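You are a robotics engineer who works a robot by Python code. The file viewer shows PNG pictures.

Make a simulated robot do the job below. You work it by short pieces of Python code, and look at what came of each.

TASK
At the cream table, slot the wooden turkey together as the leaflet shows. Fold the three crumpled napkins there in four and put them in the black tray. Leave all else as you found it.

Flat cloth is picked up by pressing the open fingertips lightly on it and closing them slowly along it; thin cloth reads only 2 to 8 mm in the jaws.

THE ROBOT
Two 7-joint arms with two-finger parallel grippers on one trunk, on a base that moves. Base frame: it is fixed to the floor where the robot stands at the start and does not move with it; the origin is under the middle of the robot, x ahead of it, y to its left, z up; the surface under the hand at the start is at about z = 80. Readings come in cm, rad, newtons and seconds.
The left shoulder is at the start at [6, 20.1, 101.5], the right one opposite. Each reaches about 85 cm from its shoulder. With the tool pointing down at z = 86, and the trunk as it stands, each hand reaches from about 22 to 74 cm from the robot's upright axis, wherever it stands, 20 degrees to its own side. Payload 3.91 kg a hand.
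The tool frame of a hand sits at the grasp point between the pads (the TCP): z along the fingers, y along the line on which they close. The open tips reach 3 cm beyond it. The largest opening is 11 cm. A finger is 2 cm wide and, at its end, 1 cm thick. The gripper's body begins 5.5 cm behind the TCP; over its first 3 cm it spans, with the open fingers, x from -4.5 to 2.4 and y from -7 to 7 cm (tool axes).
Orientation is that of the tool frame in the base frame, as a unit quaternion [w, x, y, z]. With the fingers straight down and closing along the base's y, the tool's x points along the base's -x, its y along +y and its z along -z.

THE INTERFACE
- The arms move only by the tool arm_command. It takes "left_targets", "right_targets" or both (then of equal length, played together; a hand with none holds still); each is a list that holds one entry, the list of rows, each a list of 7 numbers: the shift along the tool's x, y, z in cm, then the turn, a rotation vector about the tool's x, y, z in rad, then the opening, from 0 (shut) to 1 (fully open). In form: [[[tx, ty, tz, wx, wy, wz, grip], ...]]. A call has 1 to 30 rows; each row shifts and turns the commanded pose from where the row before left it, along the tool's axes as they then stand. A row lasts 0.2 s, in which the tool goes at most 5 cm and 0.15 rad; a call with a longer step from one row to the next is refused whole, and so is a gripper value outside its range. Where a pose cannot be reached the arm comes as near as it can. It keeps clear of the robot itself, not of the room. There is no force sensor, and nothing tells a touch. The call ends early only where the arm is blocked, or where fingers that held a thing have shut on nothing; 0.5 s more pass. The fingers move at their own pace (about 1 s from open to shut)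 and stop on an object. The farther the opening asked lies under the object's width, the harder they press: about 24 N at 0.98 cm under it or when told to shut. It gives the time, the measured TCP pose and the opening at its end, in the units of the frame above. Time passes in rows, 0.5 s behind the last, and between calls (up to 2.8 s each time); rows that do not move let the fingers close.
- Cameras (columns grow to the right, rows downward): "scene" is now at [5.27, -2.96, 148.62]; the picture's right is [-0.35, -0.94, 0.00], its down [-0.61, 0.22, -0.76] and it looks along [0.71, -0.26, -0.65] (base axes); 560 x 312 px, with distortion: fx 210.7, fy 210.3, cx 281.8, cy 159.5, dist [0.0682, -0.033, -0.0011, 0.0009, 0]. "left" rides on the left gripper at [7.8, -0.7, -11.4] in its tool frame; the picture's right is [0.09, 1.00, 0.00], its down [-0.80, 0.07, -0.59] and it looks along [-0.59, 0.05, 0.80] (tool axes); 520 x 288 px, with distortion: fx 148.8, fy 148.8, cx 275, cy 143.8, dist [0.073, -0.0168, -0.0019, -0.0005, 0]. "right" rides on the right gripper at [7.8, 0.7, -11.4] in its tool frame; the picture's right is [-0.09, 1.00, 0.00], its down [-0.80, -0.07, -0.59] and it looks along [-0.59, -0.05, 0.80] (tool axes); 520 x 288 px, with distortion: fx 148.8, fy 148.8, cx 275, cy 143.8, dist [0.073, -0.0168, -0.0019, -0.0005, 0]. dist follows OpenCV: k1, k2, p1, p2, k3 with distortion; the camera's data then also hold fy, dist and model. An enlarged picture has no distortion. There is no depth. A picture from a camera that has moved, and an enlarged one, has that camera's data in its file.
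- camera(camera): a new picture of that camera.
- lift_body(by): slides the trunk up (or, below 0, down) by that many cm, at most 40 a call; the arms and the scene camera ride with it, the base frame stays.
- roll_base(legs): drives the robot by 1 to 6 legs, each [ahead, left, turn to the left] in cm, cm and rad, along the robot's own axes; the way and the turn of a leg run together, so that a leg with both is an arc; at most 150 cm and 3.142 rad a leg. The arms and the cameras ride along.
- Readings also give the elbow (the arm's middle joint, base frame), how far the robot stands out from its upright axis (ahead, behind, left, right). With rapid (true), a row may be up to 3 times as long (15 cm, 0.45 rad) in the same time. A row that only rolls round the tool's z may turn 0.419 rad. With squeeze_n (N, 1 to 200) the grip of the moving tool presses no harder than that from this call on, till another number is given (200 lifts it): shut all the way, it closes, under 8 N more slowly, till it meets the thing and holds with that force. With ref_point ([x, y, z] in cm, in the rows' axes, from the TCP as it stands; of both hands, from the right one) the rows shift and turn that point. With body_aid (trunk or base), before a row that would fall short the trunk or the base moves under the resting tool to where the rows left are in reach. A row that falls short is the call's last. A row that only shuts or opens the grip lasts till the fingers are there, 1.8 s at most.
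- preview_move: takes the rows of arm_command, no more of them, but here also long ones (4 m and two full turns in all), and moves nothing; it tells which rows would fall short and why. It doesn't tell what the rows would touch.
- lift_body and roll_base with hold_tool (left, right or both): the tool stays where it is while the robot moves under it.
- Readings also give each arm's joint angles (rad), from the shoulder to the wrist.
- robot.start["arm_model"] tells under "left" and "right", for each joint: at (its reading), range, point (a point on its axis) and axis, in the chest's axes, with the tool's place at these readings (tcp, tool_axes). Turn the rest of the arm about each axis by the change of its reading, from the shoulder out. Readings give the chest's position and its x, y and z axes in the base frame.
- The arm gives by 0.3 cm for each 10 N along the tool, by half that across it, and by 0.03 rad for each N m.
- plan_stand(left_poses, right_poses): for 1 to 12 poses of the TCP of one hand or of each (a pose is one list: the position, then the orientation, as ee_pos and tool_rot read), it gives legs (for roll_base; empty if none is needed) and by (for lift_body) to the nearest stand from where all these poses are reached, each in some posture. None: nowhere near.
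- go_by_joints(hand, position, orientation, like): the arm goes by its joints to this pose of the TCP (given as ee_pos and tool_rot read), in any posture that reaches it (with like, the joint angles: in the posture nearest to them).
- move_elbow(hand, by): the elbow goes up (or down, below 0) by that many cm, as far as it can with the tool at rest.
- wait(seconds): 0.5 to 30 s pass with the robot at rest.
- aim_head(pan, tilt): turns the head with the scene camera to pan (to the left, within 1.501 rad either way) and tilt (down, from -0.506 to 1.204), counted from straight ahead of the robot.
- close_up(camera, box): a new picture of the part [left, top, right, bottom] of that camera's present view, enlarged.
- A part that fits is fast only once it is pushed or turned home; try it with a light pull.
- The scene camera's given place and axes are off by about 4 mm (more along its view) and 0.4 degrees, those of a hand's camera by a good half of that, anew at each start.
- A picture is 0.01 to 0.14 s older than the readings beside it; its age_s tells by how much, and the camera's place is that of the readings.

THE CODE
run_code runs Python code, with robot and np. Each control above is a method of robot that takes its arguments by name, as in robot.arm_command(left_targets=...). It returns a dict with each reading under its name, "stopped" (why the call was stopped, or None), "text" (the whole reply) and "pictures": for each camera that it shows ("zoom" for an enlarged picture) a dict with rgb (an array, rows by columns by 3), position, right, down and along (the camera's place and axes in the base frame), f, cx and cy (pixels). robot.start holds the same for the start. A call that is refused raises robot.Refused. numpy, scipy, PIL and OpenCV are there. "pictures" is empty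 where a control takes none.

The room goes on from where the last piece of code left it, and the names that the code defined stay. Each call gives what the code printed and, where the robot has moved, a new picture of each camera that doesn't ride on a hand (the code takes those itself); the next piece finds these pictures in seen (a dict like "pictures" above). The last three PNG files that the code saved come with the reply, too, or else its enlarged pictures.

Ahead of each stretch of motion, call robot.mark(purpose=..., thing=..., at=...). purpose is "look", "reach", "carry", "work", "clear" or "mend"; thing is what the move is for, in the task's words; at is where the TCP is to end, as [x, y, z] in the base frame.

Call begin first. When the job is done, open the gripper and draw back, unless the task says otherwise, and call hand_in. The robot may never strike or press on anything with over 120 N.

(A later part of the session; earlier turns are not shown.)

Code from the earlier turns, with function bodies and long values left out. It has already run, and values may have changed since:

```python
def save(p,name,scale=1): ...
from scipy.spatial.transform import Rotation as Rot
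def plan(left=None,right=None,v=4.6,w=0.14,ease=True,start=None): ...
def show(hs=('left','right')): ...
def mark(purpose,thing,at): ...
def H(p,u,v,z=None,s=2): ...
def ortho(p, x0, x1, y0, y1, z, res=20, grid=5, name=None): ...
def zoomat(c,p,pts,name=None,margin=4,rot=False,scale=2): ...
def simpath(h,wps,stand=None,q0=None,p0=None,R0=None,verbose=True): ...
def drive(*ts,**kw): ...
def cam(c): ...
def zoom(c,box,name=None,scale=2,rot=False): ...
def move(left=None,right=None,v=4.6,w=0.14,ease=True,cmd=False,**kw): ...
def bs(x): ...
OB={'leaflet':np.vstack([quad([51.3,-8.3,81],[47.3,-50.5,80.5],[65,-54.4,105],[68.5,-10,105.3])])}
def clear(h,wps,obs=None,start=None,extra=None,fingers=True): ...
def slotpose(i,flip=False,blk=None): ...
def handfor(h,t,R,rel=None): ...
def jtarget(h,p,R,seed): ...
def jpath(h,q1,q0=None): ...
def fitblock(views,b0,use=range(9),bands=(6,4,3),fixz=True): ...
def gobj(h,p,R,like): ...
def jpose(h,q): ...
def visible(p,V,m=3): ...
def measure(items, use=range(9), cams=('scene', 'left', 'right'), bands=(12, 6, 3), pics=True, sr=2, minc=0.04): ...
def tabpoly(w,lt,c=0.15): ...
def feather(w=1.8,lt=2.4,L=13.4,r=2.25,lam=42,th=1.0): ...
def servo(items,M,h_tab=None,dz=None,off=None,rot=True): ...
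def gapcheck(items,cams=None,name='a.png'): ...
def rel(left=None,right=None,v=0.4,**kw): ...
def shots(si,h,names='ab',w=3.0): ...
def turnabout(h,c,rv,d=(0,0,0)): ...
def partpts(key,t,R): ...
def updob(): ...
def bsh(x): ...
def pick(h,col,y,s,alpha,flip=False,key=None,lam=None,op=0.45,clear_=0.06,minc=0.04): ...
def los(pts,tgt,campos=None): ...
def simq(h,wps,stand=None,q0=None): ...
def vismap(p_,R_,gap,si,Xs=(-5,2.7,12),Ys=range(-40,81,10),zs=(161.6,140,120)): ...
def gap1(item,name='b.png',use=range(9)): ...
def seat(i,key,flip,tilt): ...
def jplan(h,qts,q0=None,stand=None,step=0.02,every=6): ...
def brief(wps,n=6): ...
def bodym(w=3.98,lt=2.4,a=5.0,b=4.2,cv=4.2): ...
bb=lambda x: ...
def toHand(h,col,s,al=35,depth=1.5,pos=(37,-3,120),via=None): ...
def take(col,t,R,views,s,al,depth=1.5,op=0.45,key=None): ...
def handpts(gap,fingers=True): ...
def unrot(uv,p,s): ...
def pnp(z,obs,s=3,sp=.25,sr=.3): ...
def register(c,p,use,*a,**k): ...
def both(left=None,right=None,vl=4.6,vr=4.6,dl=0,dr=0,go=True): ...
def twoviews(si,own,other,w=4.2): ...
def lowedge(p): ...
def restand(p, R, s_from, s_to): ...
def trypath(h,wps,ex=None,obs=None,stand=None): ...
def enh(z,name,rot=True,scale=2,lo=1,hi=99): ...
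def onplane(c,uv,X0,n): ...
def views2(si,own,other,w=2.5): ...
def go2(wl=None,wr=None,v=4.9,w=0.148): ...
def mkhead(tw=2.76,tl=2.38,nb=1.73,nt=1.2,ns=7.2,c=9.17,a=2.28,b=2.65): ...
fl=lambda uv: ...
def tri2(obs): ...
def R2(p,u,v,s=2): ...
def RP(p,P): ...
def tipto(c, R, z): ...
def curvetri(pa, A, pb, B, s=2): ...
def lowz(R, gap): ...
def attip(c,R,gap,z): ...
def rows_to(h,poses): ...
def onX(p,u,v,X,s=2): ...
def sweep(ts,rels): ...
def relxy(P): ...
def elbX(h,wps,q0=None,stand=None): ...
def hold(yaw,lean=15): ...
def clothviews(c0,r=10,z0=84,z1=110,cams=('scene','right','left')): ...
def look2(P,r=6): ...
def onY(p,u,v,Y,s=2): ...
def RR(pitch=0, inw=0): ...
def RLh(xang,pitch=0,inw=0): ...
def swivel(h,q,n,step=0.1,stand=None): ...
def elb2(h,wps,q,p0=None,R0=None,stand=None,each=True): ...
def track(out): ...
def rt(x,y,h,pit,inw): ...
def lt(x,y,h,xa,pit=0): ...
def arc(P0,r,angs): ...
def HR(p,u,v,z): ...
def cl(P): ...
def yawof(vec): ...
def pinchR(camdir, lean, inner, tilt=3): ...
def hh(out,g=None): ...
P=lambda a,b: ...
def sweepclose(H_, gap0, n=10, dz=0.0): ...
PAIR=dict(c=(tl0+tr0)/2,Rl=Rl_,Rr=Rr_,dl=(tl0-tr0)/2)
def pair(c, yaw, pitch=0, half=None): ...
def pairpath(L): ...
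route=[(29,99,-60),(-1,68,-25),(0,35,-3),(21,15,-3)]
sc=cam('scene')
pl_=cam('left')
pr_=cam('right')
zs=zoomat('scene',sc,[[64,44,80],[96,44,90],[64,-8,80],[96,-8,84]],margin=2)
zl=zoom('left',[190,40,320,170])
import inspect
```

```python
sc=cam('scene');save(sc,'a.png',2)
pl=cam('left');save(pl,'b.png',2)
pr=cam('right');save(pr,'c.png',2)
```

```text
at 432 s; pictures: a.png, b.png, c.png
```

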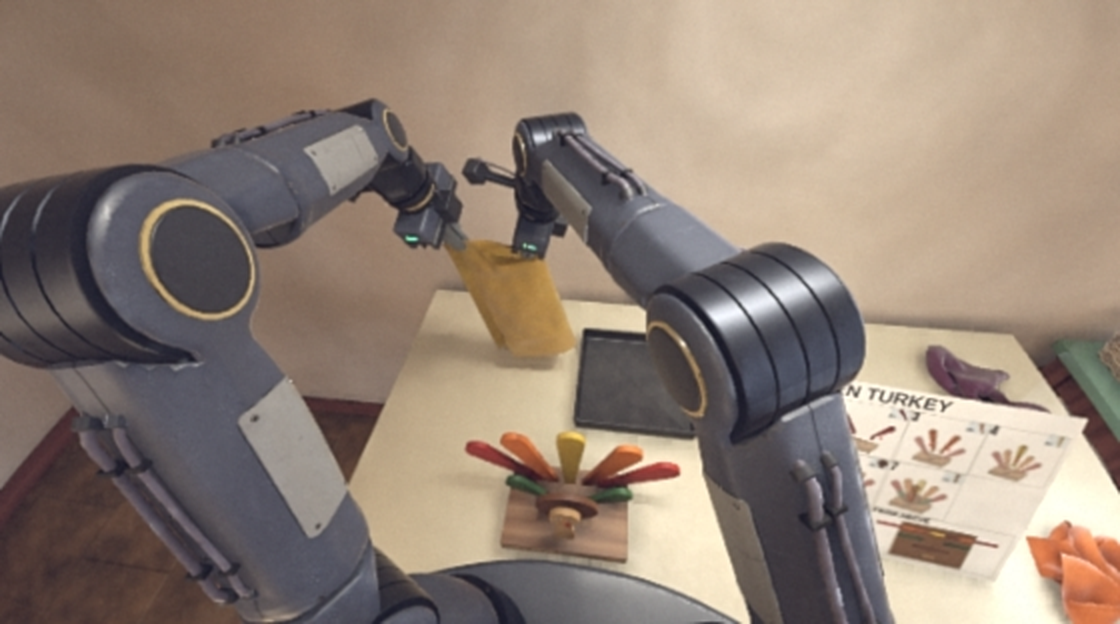

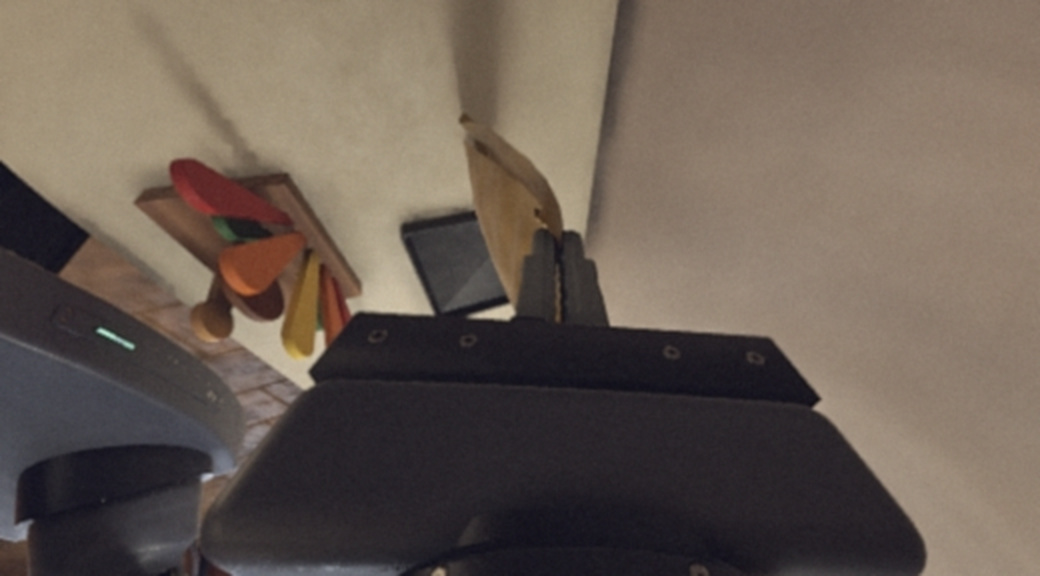

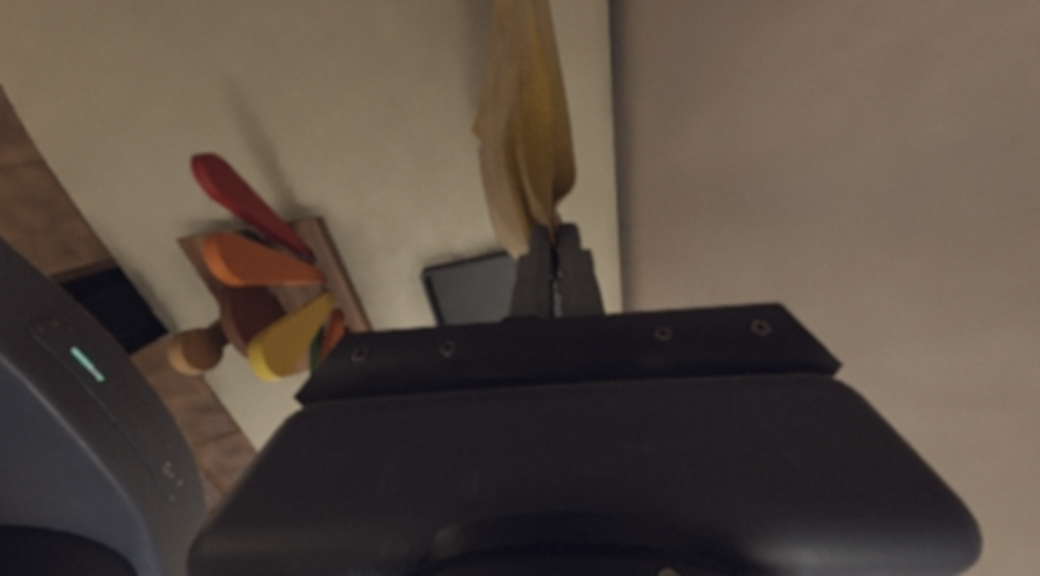

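```python
Yc=8.3
L1=[((75,20,116.6),-1,15),((71.5,Yc+1,114.5),0,10),((70.8,Yc,112.0),0,8)]
L2=[((72.5,Yc,109.6),0,8),((77,Yc,106),0,10),((85,Yc,99),0,18),((93.5,Yc,91.2),0,25)]
L3=[((90,Yc,92.6),0,18),((86,Yc,92.6),0,10),((81,Yc,90.5),0,4),((77,Yc,86.5),0,0),((74.7,Yc,81.8),0,0)]
wl,wr=pairpath(L1+L2+L3)
simpath('left',wl);simpath('right',wr)
hh(plan(wl,wr))
print(OB.keys() if hasattr(OB,'keys') else OB)
```

```text
left [ 74.2  26.  119.4] err 0.00 q [-0.75  0.44 -0.63  1.53  0.03  0.97 -1.47] elb [ 39.  36. 147.] wr [ 68.  30. 139.] leaf 39.1 margin 1.04
left [ 70.8  15.2 117.4] err 0.00 q [-0.91  0.58 -0.59  1.51  0.06  0.99 -1.22] elb [ 39.  31. 146.] wr [ 66.  19. 137.] leaf 28.1 margin 1.01
left [ 70.2  14.2 114.9] err 0.00 q [-0.9   0.61 -0.57  1.54  0.09  0.96 -1.22] elb [ 40.  30. 146.] wr [ 66.  18. 135.] leaf 26.2 margin 1.05
left [ 71.9  14.2 112.5] err 0.00 q [-0.84  0.68 -0.55  1.52  0.12  0.91 -1.26] elb [ 42.  29. 145.] wr [ 68.  18. 132.] leaf 25.5 margin 1.09
left [ 76.3  14.2 108.9] err 0.00 q [-0.74  0.8  -0.52  1.43  0.15  0.84 -1.32] elb [ 46.  28. 142.] wr [ 72.  18. 129.] leaf 25.5 margin 1.13
left [ 83.9  14.2 101.8] err 0.00 q [-0.59  1.01 -0.48  1.28  0.18  0.62 -1.4 ] elb [ 51.  26. 137.] wr [ 77.  18. 121.] leaf 26.4 margin 1.05
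left [92.1 14.2 93.8] err 0.00 q [-0.43  1.29 -0.44  0.98  0.2   0.5  -1.45] elb [ 57.  25. 128.] wr [ 83.  18. 112.] leaf 29.7 margin 0.77
left [88.9 14.2 95.4] err 0.00 q [-0.46  1.22 -0.43  1.04  0.2   0.63 -1.43] elb [ 56.  25. 130.] wr [ 82.  18. 114.] leaf 30.9 margin 0.84
left [85.3 14.2 95.5] err 0.00 q [-0.47  1.18 -0.42  1.09  0.21  0.75 -1.42] elb [ 55.  25. 132.] wr [ 81.  18. 115.] leaf 29.8 margin 0.88
left [80.6 14.2 93.4] err 0.00 q [-0.49  1.15 -0.4   1.23  0.23  0.74 -1.42] elb [ 55.  25. 133.] wr [ 78.  18. 113.] leaf 28.2 margin 0.90
left [76.8 14.2 89.4] err 0.00 q [-0.48  1.17 -0.37  1.33  0.25  0.68 -1.43] elb [ 55.  25. 132.] wr [ 76.  18. 110.] leaf 27.7 margin 0.89
left [74.5 14.2 84.7] err 0.00 q [-0.46  1.24 -0.34  1.4   0.27  0.54 -1.45] elb [ 56.  25. 130.] wr [ 73.  18. 105.] leaf 27.8 margin 0.82
right [ 74.1  13.9 119.4] err 0.00 q [-0.83  0.63 -0.54  1.35  0.15  1.03  1.83] elb [ 40.  -1. 145.] wr [ 69.   9. 139.] leaf 28.3 margin 0.98
right [ 71.    3.1 117.4] err 0.00 q [-0.69  0.47 -0.57  1.53  0.14  1.06  1.62] elb [ 38.  -6. 146.] wr [ 67.  -2. 137.] leaf 18.1 margin 0.94
right [ 70.4   2.1 114.9] err 0.00 q [-0.65  0.48 -0.56  1.58  0.16  1.04  1.58] elb [ 39.  -7. 146.] wr [ 67.  -3. 135.] leaf 15.6 margin 0.97
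right [ 72.1   2.1 112.5] err 0.00 q [-0.6   0.55 -0.55  1.55  0.2   0.99  1.54] elb [ 41.  -6. 145.] wr [ 69.  -3. 132.] leaf 14.6 margin 1.01
right [ 76.5   2.1 108.9] err 0.00 q [-0.5   0.69 -0.51  1.45  0.26  0.92  1.47] elb [ 45.  -5. 143.] wr [ 73.  -3. 128.] leaf 14.5 margin 1.05
right [ 84.1   2.1 101.8] err 0.00 q [-0.36  0.91 -0.42  1.29  0.34  0.71  1.36] elb [ 51.  -4. 137.] wr [ 78.  -3. 121.] leaf 15.6 margin 1.14
right [92.3  2.1 93.8] err 0.00 q [-0.21  1.21 -0.35  0.97  0.39  0.61  1.28] elb [ 57.  -4. 128.] wr [ 84.  -3. 112.] leaf 15.2 margin 0.85
right [89.1  2.1 95.4] err 0.00 q [-0.25  1.14 -0.39  1.03  0.37  0.73  1.34] elb [ 56.  -4. 130.] wr [ 83.  -3. 114.] leaf 16.6 margin 0.91
right [85.5  2.1 95.5] err 0.00 q [-0.28  1.11 -0.42  1.09  0.35  0.85  1.39] elb [ 55.  -3. 132.] wr [ 82.  -3. 115.] leaf 16.9 margin 0.95
right [80.8  2.1 93.4] err 0.00 q [-0.29  1.08 -0.42  1.23  0.35  0.85  1.39] elb [ 55.  -3. 133.] wr [ 79.  -3. 113.] leaf 14.3 margin 0.97
right [77.   2.1 89.4] err 0.00 q [-0.28  1.1  -0.4   1.34  0.36  0.78  1.36] elb [ 55.  -4. 132.] wr [ 77.  -3. 109.] leaf 11.3 margin 0.96
right [74.7  2.1 84.7] err 0.00 q [-0.24  1.15 -0.36  1.42  0.39  0.64  1.31] elb [ 56.  -4. 130.] wr [ 75.  -3. 105.] leaf 8.3 margin 0.90
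hand to hand (np.float64(2.4), 3)
dict_keys(['leaflet', 'turkey', 'block', 'tray', 'wall'])
at 432 s; pictures: none, as the robot has not moved
```

```python
def pair(c,yaw,pitch=0,roll=0,half=None):
    a0=yawof(PAIR['dl'])-90;D=Rot.from_euler('z',yaw,degrees=True)*Rot.from_euler('y',-pitch,degrees=True)*Rot.from_euler('z',-a0,degrees=True)
    d=D.apply(PAIR['dl']*[1,1,0]);d=d if half is None else d/np.linalg.norm(d)*half;c=np.array(c,float);o=[]
    Q=Rot.from_euler('z',yaw,degrees=True)*Rot.from_euler('y',-pitch,degrees=True);Q=Q*Rot.from_euler('x',-roll,degrees=True)*Q.inv()
    for R,s in((PAIR['Rl'],1),(PAIR['Rr'],-1)): Rh=Q*D*R;o.append((c+s*d-Rh.apply([0,0,3]),Rh,0))
    return o
wl,wr=pairpath([((74.7,Yc,81.8),0,20,8)])
simpath('right',wr);print(wr[0][1].apply([0,0,1]))
L1=[((75,20,116.6),-1,15),((72.2,Yc+1.5,115.6),0,10),((71.5,Yc,113.0),0,8)]
wl,wr=pairpath(L1)
mark('carry','yellow napkin to the black tray',wr[-1][0])
r=move(wl,wr,v=3.2)
sc=cam('scene');zs=zoomat('scene',sc,[[66,-6,80],[93,21,80],[66,21,95],[66,-6,95]],'a.png')
pl=cam('left');zl=zoomat('left',pl,[[66,-6,80],[93,21,80],[66,21,80],[93,-6,80]],'b.png')
pr=cam('right');zr=zoomat('right',pr,[[66,-6,80],[93,21,80],[66,21,80],[93,-6,80]],'c.png')
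show()
```

```text
right [73.7  2.6 84.6] err 0.00 q [-0.3   1.09 -0.31  1.74  0.12  0.03  1.54] elb [ 55.  -3. 132.] wr [ 67.   0. 104.] leaf 10.5 margin 0.91
[ 0.35  0.11 -0.93]
left off by [ 0.26 -0.22 -0.14]
left p [ 71.19  14.02 115.76] z [ 0.19 -0.17 -0.97] y [ 0.98 -0.02  0.19] gap 0.28 q [-0.897, 0.621, -0.579, 1.492, 0.094, 1.0, -1.216] elb [ 40.29  30.08 145.6 ]
right p [ 71.28   2.01 115.79] z [ 0.15  0.25 -0.96] y [ 0.99 -0.02  0.15] gap 0.28 q [-0.639, 0.487, -0.553, 1.534, 0.157, 1.07, 1.581] elb [ 38.8   -6.54 145.9 ]
at 436 s; pictures: scene, a.png, b.png, c.png
```

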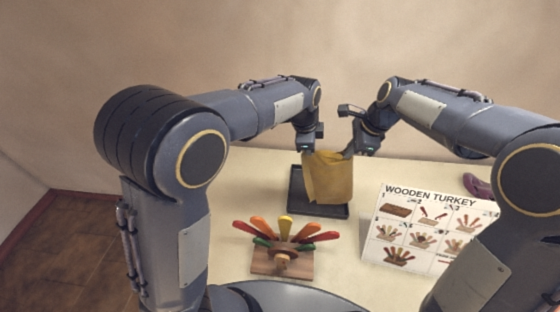

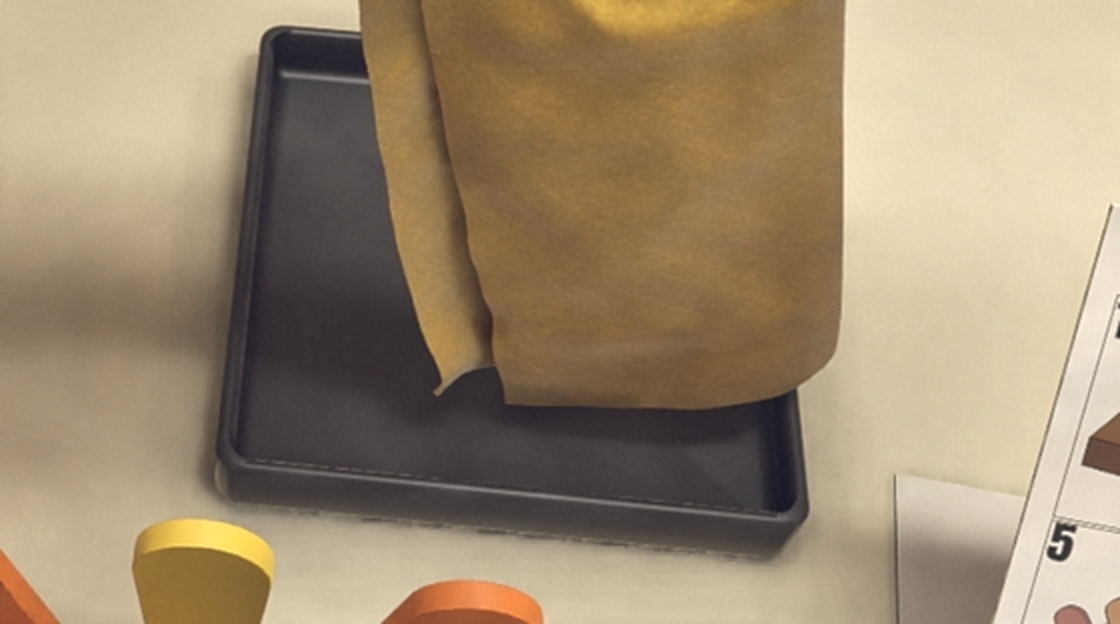

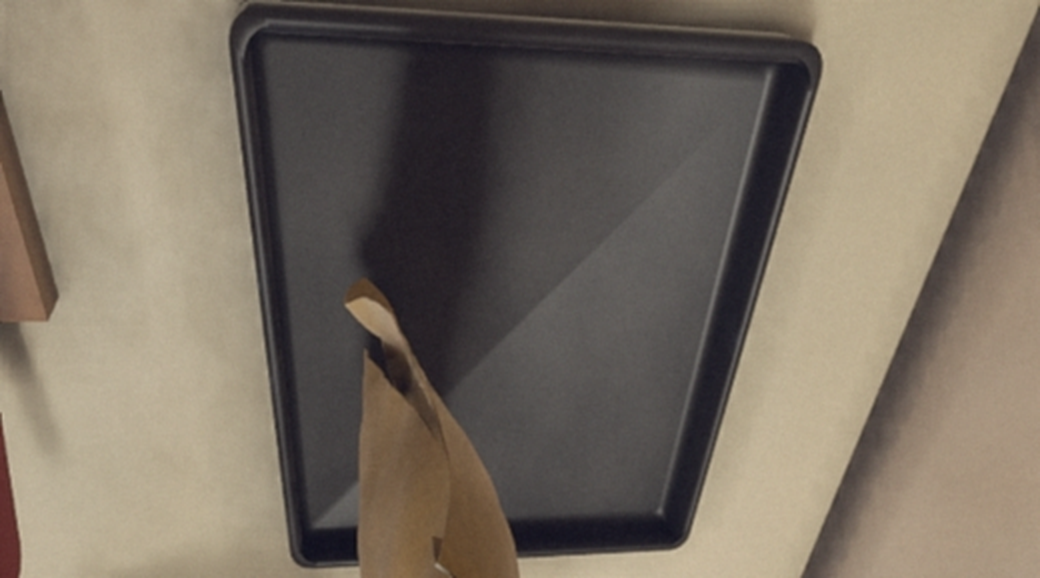

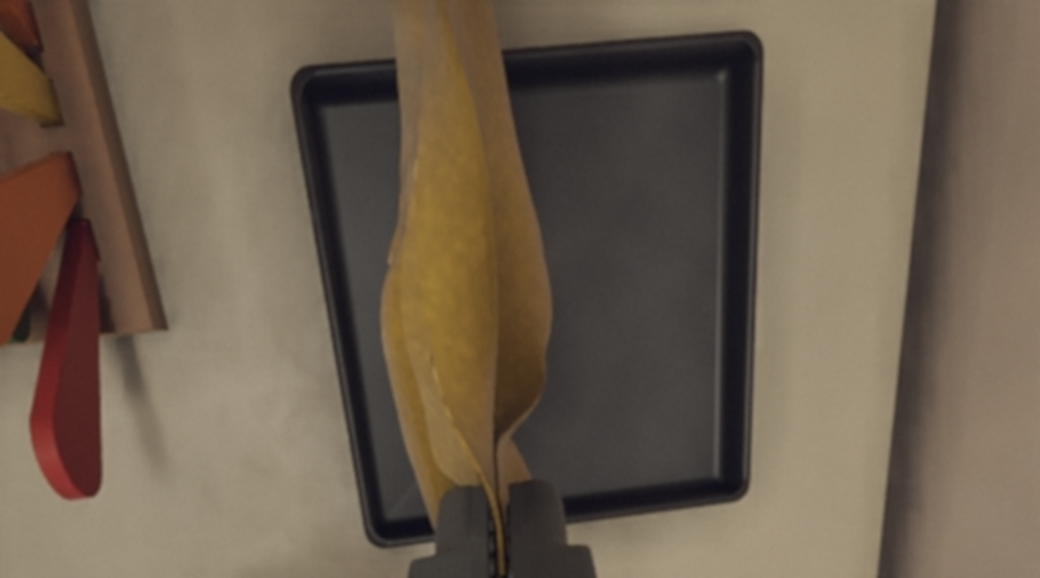

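```python
print(tri2([R2(zs,437,394),R2(zl,347,300)]))
print(tri2([R2(zs,506,404),R2(zl,367,350)]))
for X in(70,72,74): print(X,onX(zs,830,362,X),onX(zs,700,408,X),onX(zs,845,50,X),onX(zs,360,10,X),onX(zs,422,10,X))
for uv in[(268,35),(222,462),(803,520)]: print(H(zs,*uv,83))
for uv in[(238,15),(815,50),(683,543),(297,560)]: print(H(zl,*uv,83))
sc=cam('scene');z2=zoomat('scene',sc,[[70,-6,82],[74,21,82],[70,21,118],[70,-6,118]],'a.png')
pl=cam('left');save(pl,'b.png',2)
```

```text
(array([70.4 , 10.71, 85.09]), [0.32, 0.32])
(array([71.4 ,  7.63, 82.98]), [0.22, 0.22])
70 [70.   -4.02 90.77] [70.    0.22 86.32] [ 70.     0.12 109.78] [ 70.    16.   109.83] [ 70.    13.96 110.09]
72 [72.   -5.01 87.58] [72.   -0.58 82.92] [ 72.    -0.68 107.46] [ 72.    15.92 107.52] [ 72.    13.79 107.78]
74 [74.   -6.   84.39] [74.   -1.38 79.53] [ 74.    -1.48 105.14] [ 74.    15.85 105.2 ] [ 74.    13.63 105.47]
[91.01 19.68 83.  ]
[67.19 19.86 83.  ]
[67.1  -4.48 83.  ]
[67.12 19.62 83.  ]
[90.93 19.58 83.  ]
[91.23 -4.64 83.  ]
[66.94 -4.5  83.  ]
at 436 s; pictures: a.png, b.png
```

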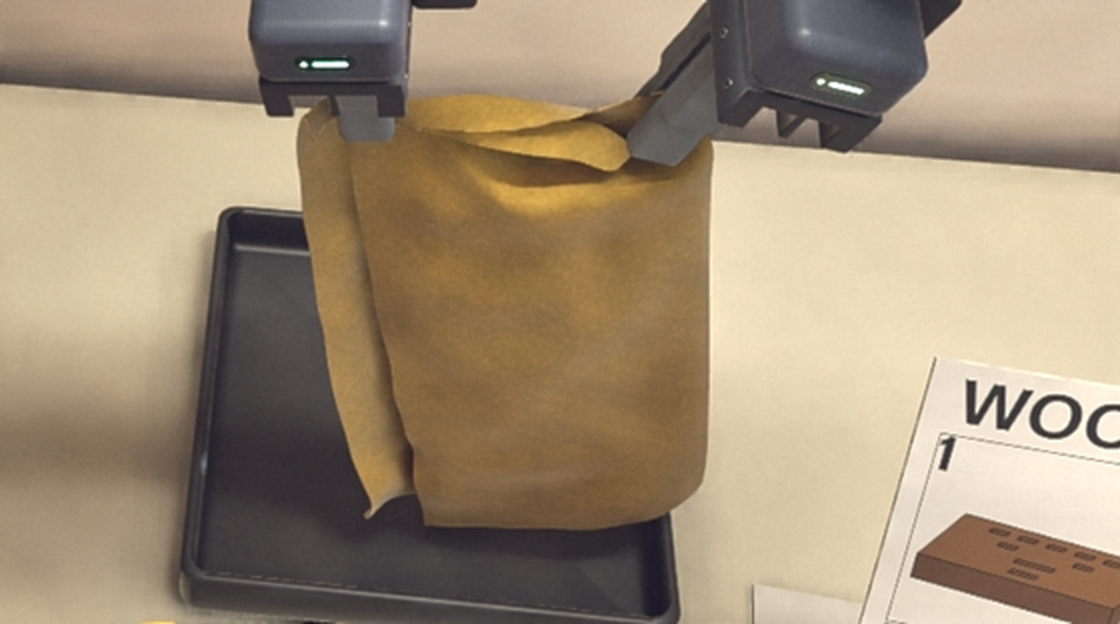

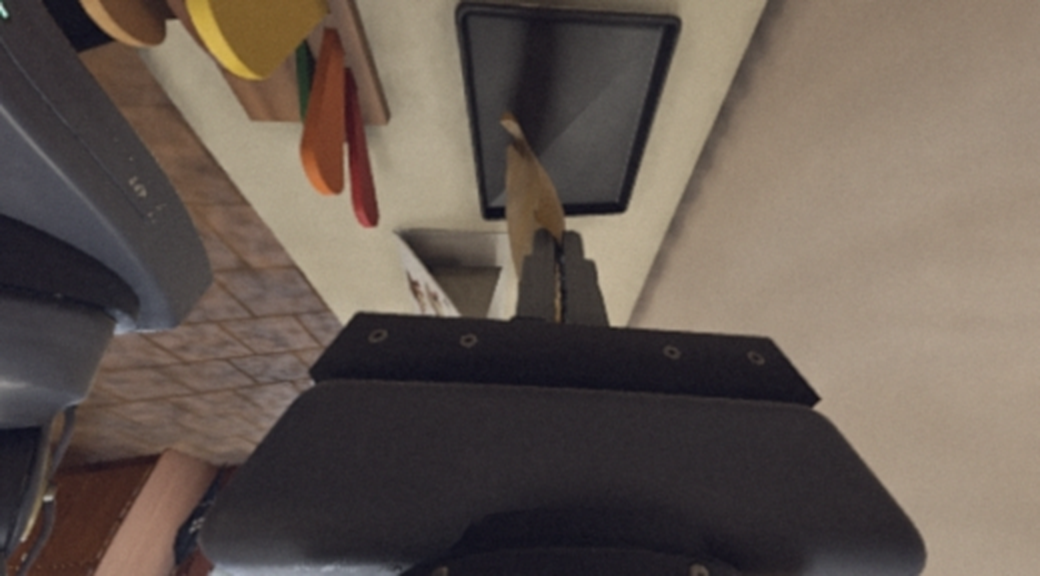

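```python
ZF=80.4
def lay(x,h,ang,pitch,roll=0,db=2.1,Yl=13.6,sp=10.8,zf=None,yaw=0):
    o=pair((0,0,0),yaw,pitch,roll);zf=ZF if zf is None else zf
    Rz=Rot.from_euler('z',yaw,degrees=True)
    tl=np.array([x,Yl,zf+h]);tr=tl+Rz.apply([-db*np.cos(np.radians(ang)),-np.sqrt(sp**2-db**2),-db*np.sin(np.radians(ang))])
    return [(t-a[1].apply([0,0,3]),a[1],0) for t,a in zip((tl,tr),o)]
def laypath(L,**kw): W_=[lay(*a,**kw) for a in L];return [w[0] for w in W_],[w[1] for w in W_]
wl,wr=laypath([(71.6,31.8,90,8)],sp=11.0)
hh(plan(wl,wr))
mark('work','lay the yellow napkin in the tray',wr[-1][0])
r=move(wl,wr,v=2.0)
sc=cam('scene');zs=zoomat('scene',sc,[[70,-6,82],[74,21,82],[70,21,118],[70,-6,118]],'a.png')
pl=cam('left');zl=zoomat('left',pl,[[66,-6,80],[93,21,80],[66,21,80],[93,-6,80]],'b.png')
show()
```

```text
hand to hand (np.float64(2.0), 0)
left p [ 71.05  14.13 115.08] z [ 0.19 -0.17 -0.97] y [ 0.98 -0.02  0.2 ] gap 0.28 q [-0.897, 0.621, -0.579, 1.515, 0.093, 0.972, -1.213] elb [ 40.29  30.08 145.6 ]
right p [ 71.25   2.14 112.96] z [ 0.14  0.25 -0.96] y [ 0.99 -0.02  0.14] gap 0.28 q [-0.611, 0.52, -0.539, 1.58, 0.18, 1.0, 1.553] elb [ 39.95  -6.18 145.4 ]
at 437 s; pictures: scene, a.png, b.png
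```

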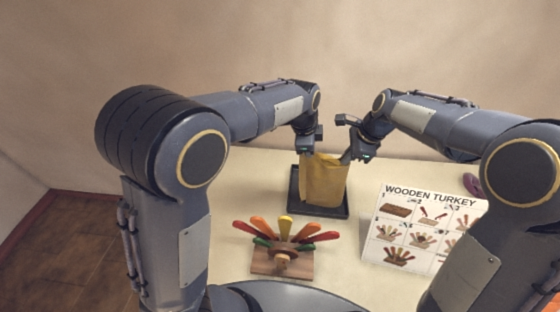

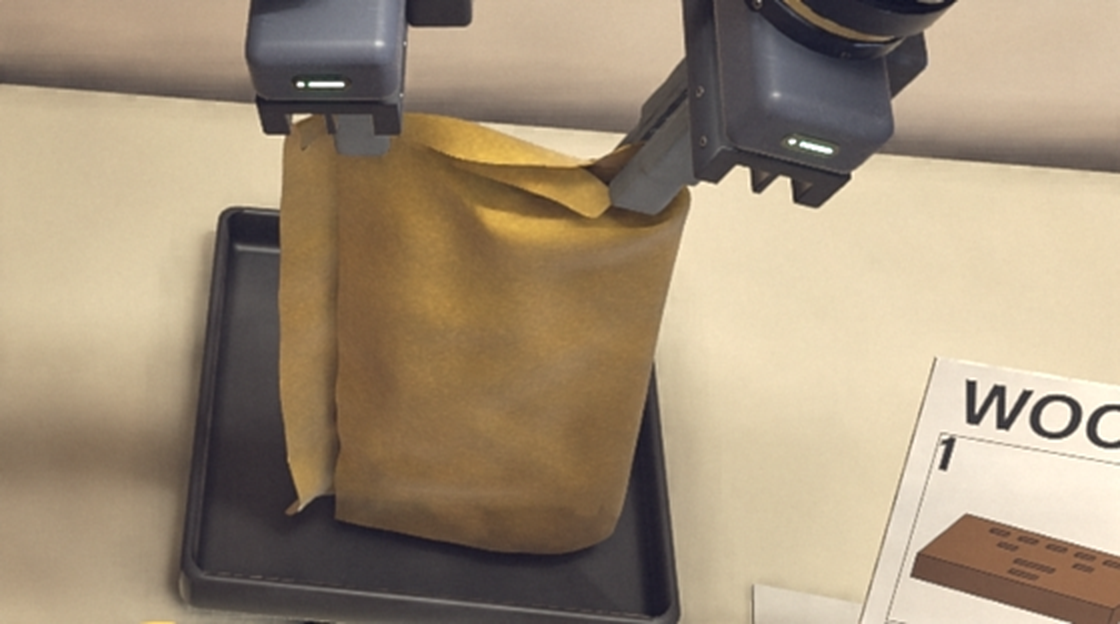

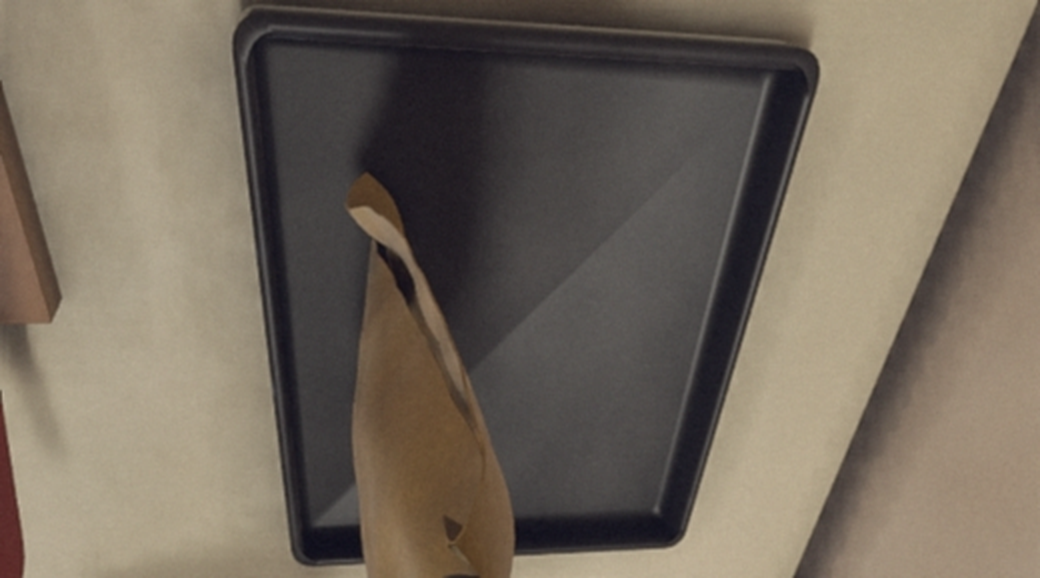

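```python
print(tri2([R2(zs,289,515),R2(zl,347,207)]))
print(tri2([R2(zs,336,520),R2(zl,373,240)]))
for X in(70,71,72): print(X,onX(zs,610,540,X),onX(zs,520,552,X),onX(zs,690,200,X),onX(zs,285,140,X))
```

```text
(array([70.52, 14.44, 84.46]), [0.48, 0.48])
(array([71.94, 12.16, 81.68]), [0.17, 0.17])
70 [70.   -1.   85.43] [70.    3.09 83.42] [ 70.     1.27 111.26] [ 70.    16.85 112.85]
71 [71.   -1.43 83.71] [71.    2.76 81.66] [ 71.     0.9  110.13] [ 71.    16.84 111.76]
72 [72.   -1.86 82.  ] [72.    2.42 79.89] [ 72.     0.52 109.  ] [ 72.    16.82 110.67]
at 437 s; pictures: none, as the robot has not moved
```

```python
wl,wr=laypath([(73.2,29.8,90,8),(77.8,25.6,88,10),(86,18.4,85,16),(93.3,11.8,78,22)],sp=11.0,db=2.3)
hh(plan(wl,wr))
mark('work','lay the yellow napkin in the tray',wr[-1][0])
r=move(wl,wr,v=2.2)
sc=cam('scene');zs=zoomat('scene',sc,[[66,-6,80],[95,21,80],[66,21,80],[95,-6,95]],'a.png')
pl=cam('left');save(pl,'b.png',2)
pr=cam('right');save(pr,'c.png',2)
show()
```

```text
hand to hand (np.float64(2.0), 7)
left p [92.04 14.12 94.9 ] z [ 0.42 -0.17 -0.89] y [ 0.9  -0.03  0.43] gap 0.28 q [-0.433, 1.264, -0.433, 0.951, 0.176, 0.592, -1.421] elb [ 57.05  25.07 128.8 ]
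right p [91.72  2.07 92.61] z [ 0.37  0.25 -0.9 ] y [ 0.93 -0.01  0.38] gap 0.28 q [-0.204, 1.218, -0.346, 0.956, 0.36, 0.649, 1.306] elb [ 57.33  -4.01 127.7 ]
at 441 s; pictures: scene, a.png, b.png, c.png
```

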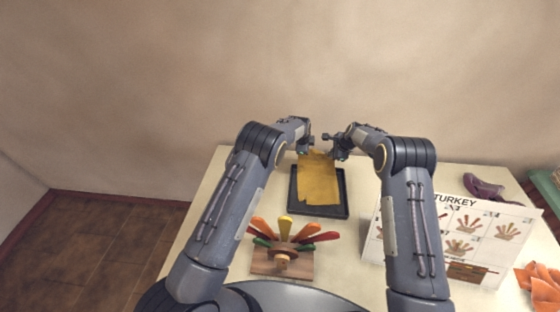

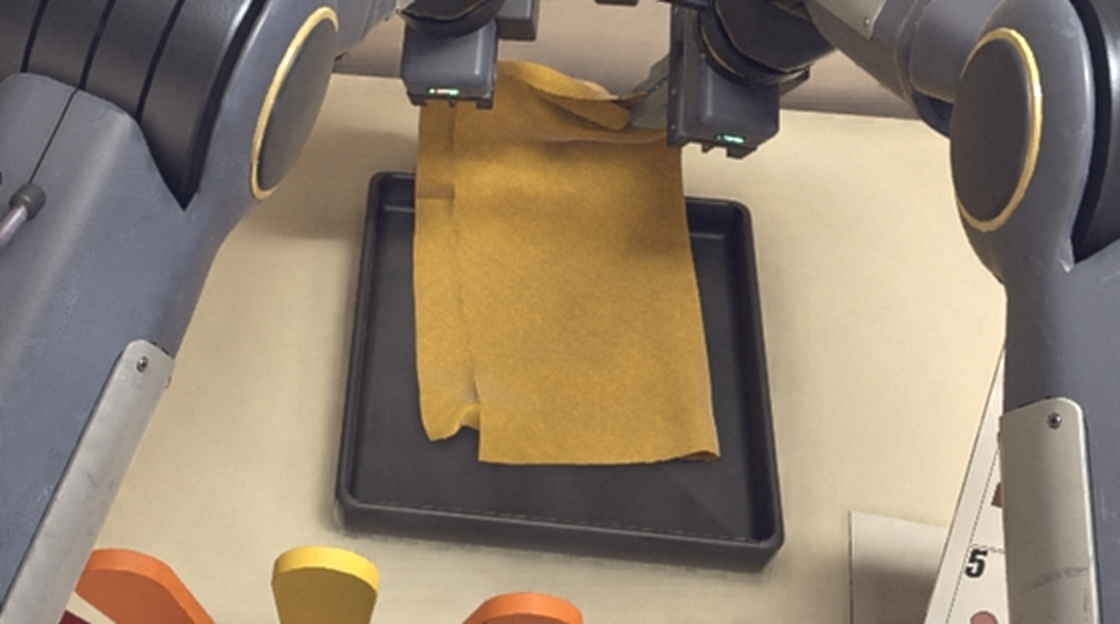

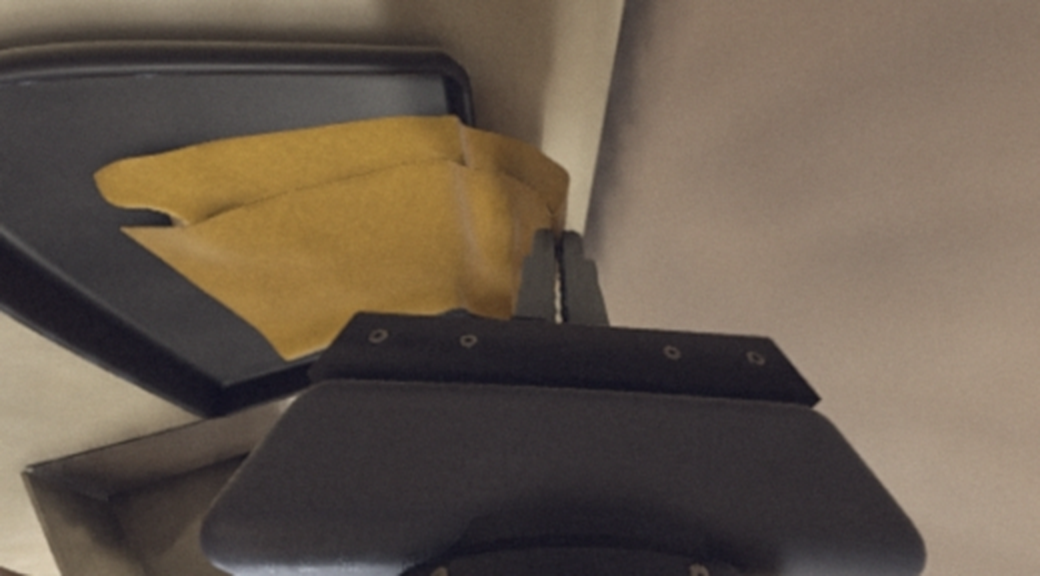

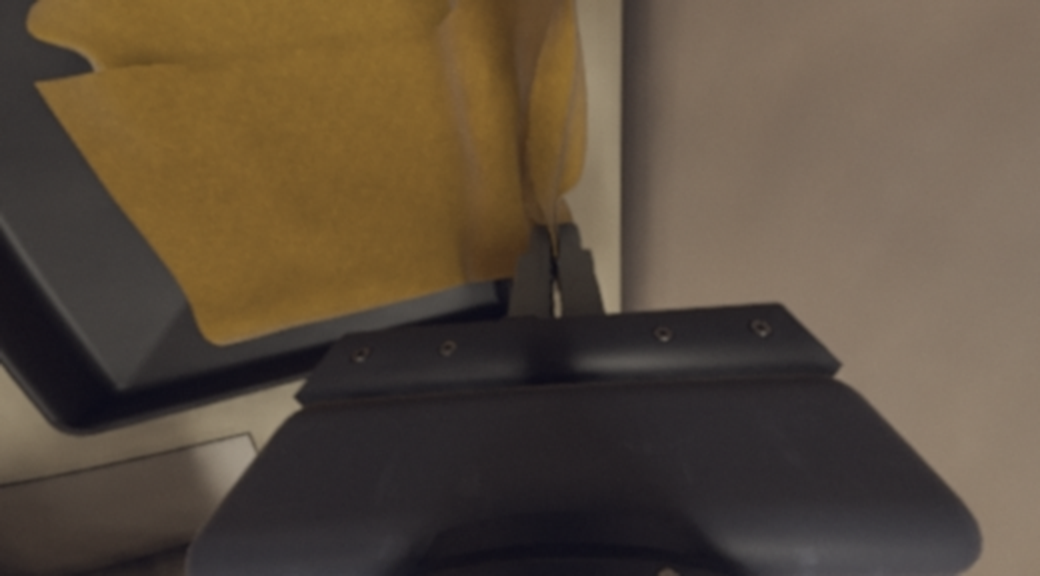

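```python
for n,uv in dict(cL=(479,461),cR=(719,457),mid=(600,464),oh=(432,440),oh2=(418,400),oh3=(413,250),r1=(712,400),r2=(698,290),e1=(474,380),e2=(460,280)).items(): print(n,H(zs,*uv,80.8))
im=ortho(zs,64,96,-8,24,80.8,res=25,grid=2,name='a.png')
```

```text
cL [71.87 12.   80.8 ]
cR [73.63 -2.09 80.8 ]
mid [72.43  4.91 80.8 ]
oh [72.98 14.82 80.8 ]
oh2 [75.65 15.8  80.8 ]
oh3 [86.99 16.77 80.8 ]
r1 [77.53 -1.96 80.8 ]
r2 [85.72 -1.64 80.8 ]
e1 [77.43 12.47 80.8 ]
e2 [84.89 13.6  80.8 ]
at 441 s; pictures: a.png
```

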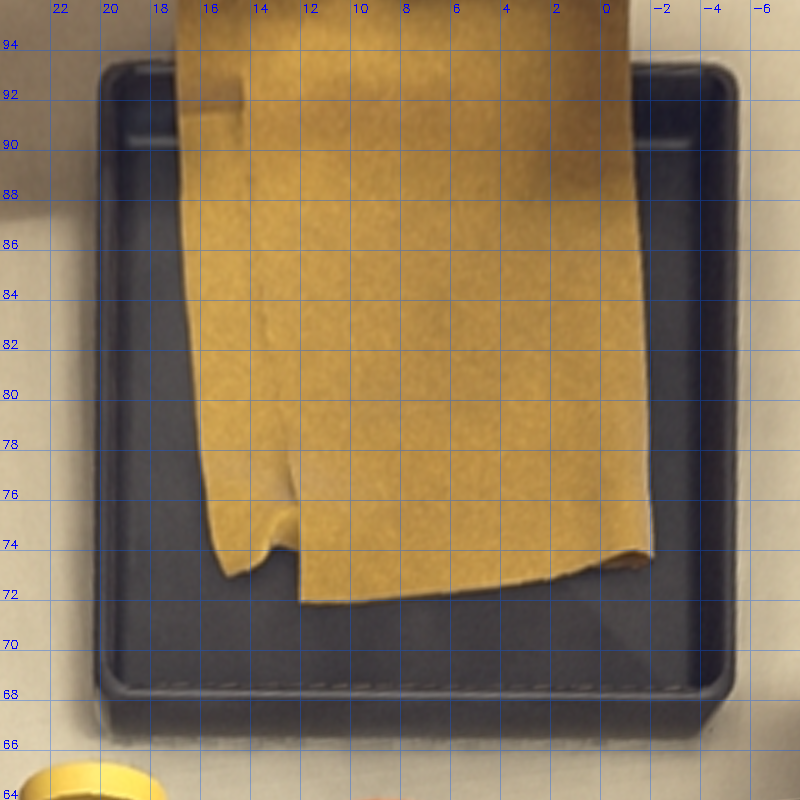

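```python
S=[(90.6,12.6,80,22,0,13.5,1),(86.2,12.5,100,22,1,13.1,3),(82,10.8,120,22,4,12.7,4),(78.6,8.0,140,21,7,12.4,5),(76.0,4.4,160,20,9,12.2,5),(75.0,2.2,175,20,9,12.1,5)]
W_=[lay(x,h,a,p,ro,db=2.2,Yl=y,sp=11.0,yaw=yw) for x,h,a,p,ro,y,yw in S];wl=[w[0] for w in W_];wr=[w[1] for w in W_]
simpath('left',wl);simpath('right',wr);hh(plan(wl,wr))
clear('left',wl);clear('right',wr)
```

```text
left [89.3 14.  95.7] err 0.00 q [-0.48  1.21 -0.44  1.09  0.18  0.53 -1.4 ] elb [ 56.  25. 131.] wr [ 81.  17. 114.] leaf 30.4 margin 0.85
left [84.9 13.6 95.6] err 0.00 q [-0.56  1.12 -0.46  1.31  0.19  0.4  -1.36] elb [ 53.  24. 134.] wr [ 76.  17. 114.] leaf 28.0 margin 0.94
left [80.7 13.3 93.8] err 0.00 q [-0.56  1.07 -0.39  1.51  0.22  0.23 -1.38] elb [ 53.  25. 135.] wr [ 72.  18. 112.] leaf 26.8 margin 0.99
left [77.4 13.2 91. ] err 0.00 q [-0.5   1.06 -0.3   1.63  0.23  0.08 -1.42] elb [ 54.  27. 135.] wr [ 69.  18. 109.] leaf 26.7 margin 1.00
left [74.8 13.1 87.4] err 0.00 q [-0.41  1.11 -0.19  1.7   0.21 -0.05 -1.45] elb [ 55.  28. 133.] wr [ 67.  19. 105.] leaf 27.6 margin 0.95
left [73.8 13.  85.2] err 0.00 q [-0.39  1.16 -0.17  1.71  0.21 -0.11 -1.46] elb [ 56.  28. 131.] wr [ 66.  19. 103.] leaf 28.1 margin 0.90
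right [89.3  2.  93.5] err 0.00 q [-0.21  1.15 -0.33  1.09  0.36  0.6   1.27] elb [ 56.  -5. 130.] wr [ 82.  -3. 112.] leaf 14.7 margin 0.91
right [86.1  1.6 93.4] err 0.00 q [-0.22  1.07 -0.31  1.26  0.36  0.51  1.21] elb [ 55.  -5. 132.] wr [ 79.  -3. 112.] leaf 13.3 margin 0.99
right [82.8  1.4 92. ] err 0.00 q [-0.26  1.03 -0.33  1.42  0.35  0.39  1.2 ] elb [ 54.  -5. 134.] wr [ 75.  -3. 111.] leaf 11.3 margin 1.03
right [80.2  1.3 89.8] err 0.00 q [-0.29  1.04 -0.36  1.52  0.34  0.3   1.21] elb [ 54.  -4. 134.] wr [ 73.  -2. 109.] leaf 9.9 margin 1.02
right [78.   1.3 86.8] err 0.00 q [-0.3   1.08 -0.37  1.58  0.35  0.21  1.22] elb [ 55.  -3. 133.] wr [ 71.  -1. 106.] leaf 9.1 margin 0.98
right [77.1  1.2 85.2] err 0.00 q [-0.27  1.1  -0.34  1.6   0.35  0.16  1.21] elb [ 55.  -4. 132.] wr [ 70.  -1. 104.] leaf 8.7 margin 0.96
hand to hand (np.float64(1.5), 5)
{'leaflet': (np.float64(21.4), array([73.8, 13. , 85.2]), array([-4.7, -1.8, -7.5])), 'turkey': (np.float64(6.0), array([73.8, 13. , 85.2]), array([  1.,  -4., -22.])), 'block': (np.float64(9.8), array([73.8, 13. , 85.2]), array([ 2.4, -5.8, -5.5])), 'tray': (np.float64(0.1), array([73.8, 13. , 85.2]), array([ 1., -2.,  1.])), 'wall': (np.float64(10.9), array([91.2, 14.1, 95.2]), array([ 2.4,  5.8, -5.5]))}
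{'leaflet': (np.float64(4.2), array([79.1,  1.3, 88.3]), array([ -4.,  -4., -21.])), 'turkey': (np.float64(12.4), array([77.1,  1.2, 85.2]), array([  2.6,  -5.4, -12. ])), 'block': (np.float64(14.9), array([77.1,  1.2, 85.2]), array([ 2.4, -5.8, -5.5])), 'tray': (np.float64(0.2), array([77.1,  1.2, 85.2]), array([ 1. , -2. ,  1.5])), 'wall': (np.float64(10.8), array([90.9,  2. , 92.9]), array([-2.4,  5.8, -5.5]))}
at 441 s; pictures: none, as the robot has not moved
```

```python
def lay2(x,h,a,p,ro,y,yw,db=2.2,sp=11.0,ex=3,zf=None):
    return lay(x,h,a,p,ro+ex,db=db,Yl=y,sp=sp,yaw=yw,zf=zf)[0],lay(x,h,a,p,ro,db=db,Yl=y,sp=sp,yaw=yw,zf=zf)[1]
W_=[lay2(*s) for s in S];wl=[w[0] for w in W_];wr=[w[1] for w in W_];hh(plan(wl,wr))
mark('work','fold the yellow napkin in four',wr[-1][0])
r=move(wl,wr,v=2.0)
sc=cam('scene');zs=zoomat('scene',sc,[[66,-6,80],[95,21,80],[66,21,80],[95,-6,90]],'a.png')
pl=cam('left');save(pl,'b.png',2)
pr=cam('right');save(pr,'c.png',2)
show()
```

```text
hand to hand (np.float64(2.1), 5)
left p [73.82 13.08 85.13] z [ 0.4  -0.34 -0.85] y [0.91 0.07 0.4 ] gap 0.28 q [-0.291, 1.138, -0.079, 1.74, 0.213, -0.162, -1.543] elb [ 57.39  30.83 130.9 ]
right p [77.09  1.25 85.2 ] z [ 0.34  0.12 -0.93] y [0.94 0.06 0.35] gap 0.28 q [-0.283, 1.096, -0.34, 1.618, 0.351, 0.145, 1.208] elb [ 55.22  -3.36 131.9 ]
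at 444 s; pictures: scene, a.png, b.png, c.png
```

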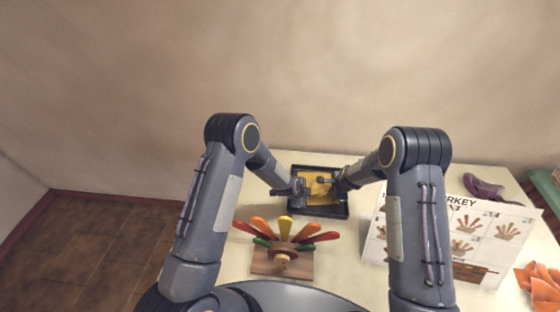

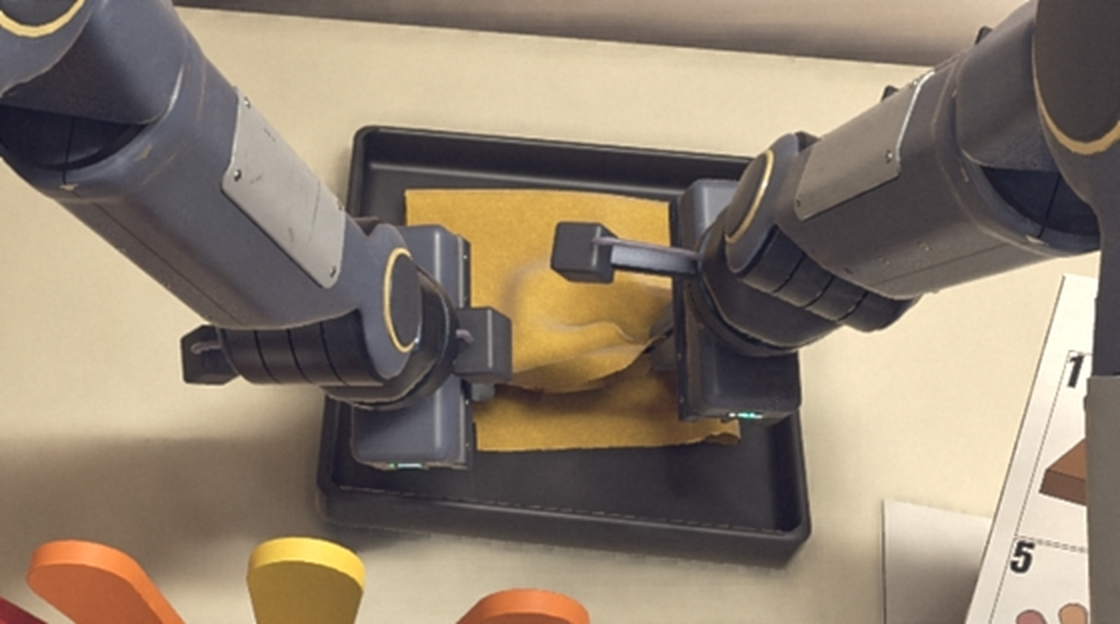

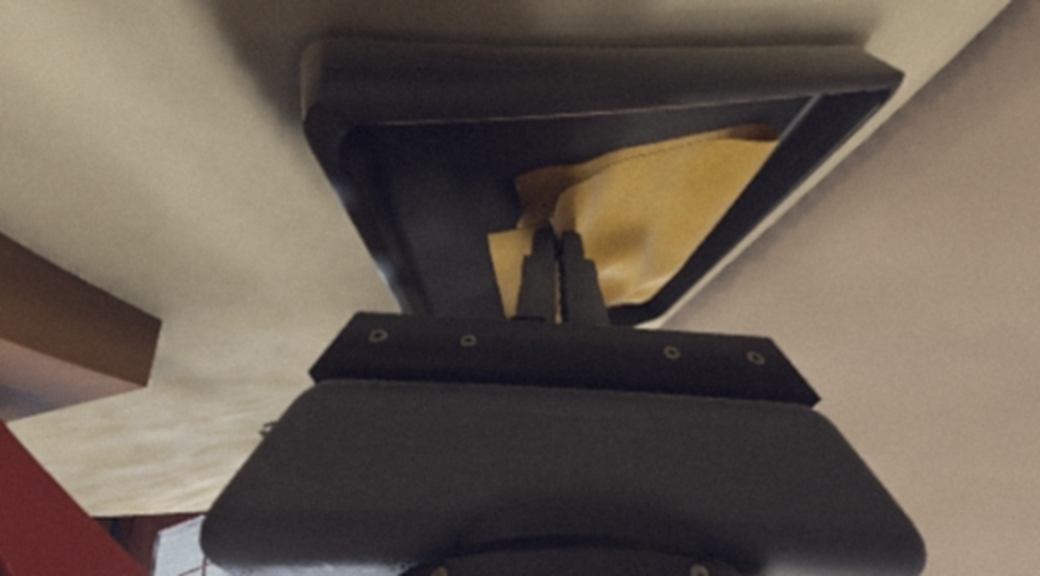

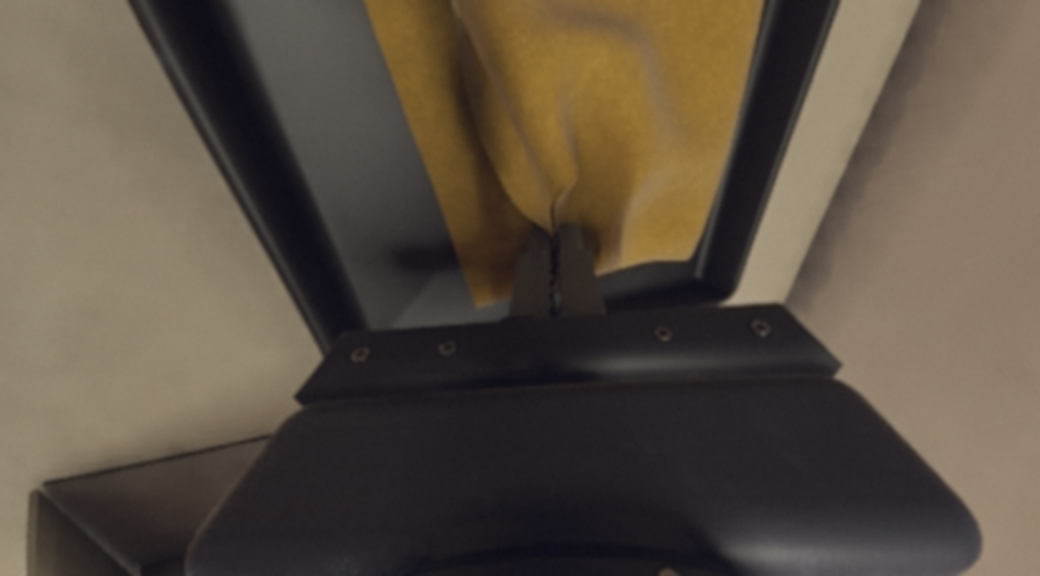

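```python
for n,uv in dict(fL=(405,191),fM=(540,191),fR=(665,202),cL=(477,449),cR=(738,438)).items(): print(n,H(zs,*uv,81.3 if n[0]=='f' else 80.8))
im=ortho(zs,64,96,-8,24,81,res=25,grid=2,name='a.png')
pr=cam('right');zr=zoomat('right',pr,[[71,-3,81],[90,-3,81],[71,10,81],[90,10,81]]);enh(zr,'b.png',rot=False)
pl=cam('left');zl=zoomat('left',pl,[[71,6,81],[90,6,81],[71,18,81],[90,18,81]]);enh(zl,'c.png',rot=False)
```

```text
fL [88.22 16.69 81.3 ]
fM [89.08  8.65 81.3 ]
fR [89.03  1.24 81.3 ]
cL [71.62 11.87 80.8 ]
cR [73.76 -2.04 80.8 ]
at 444 s; pictures: a.png, b.png, c.png
```

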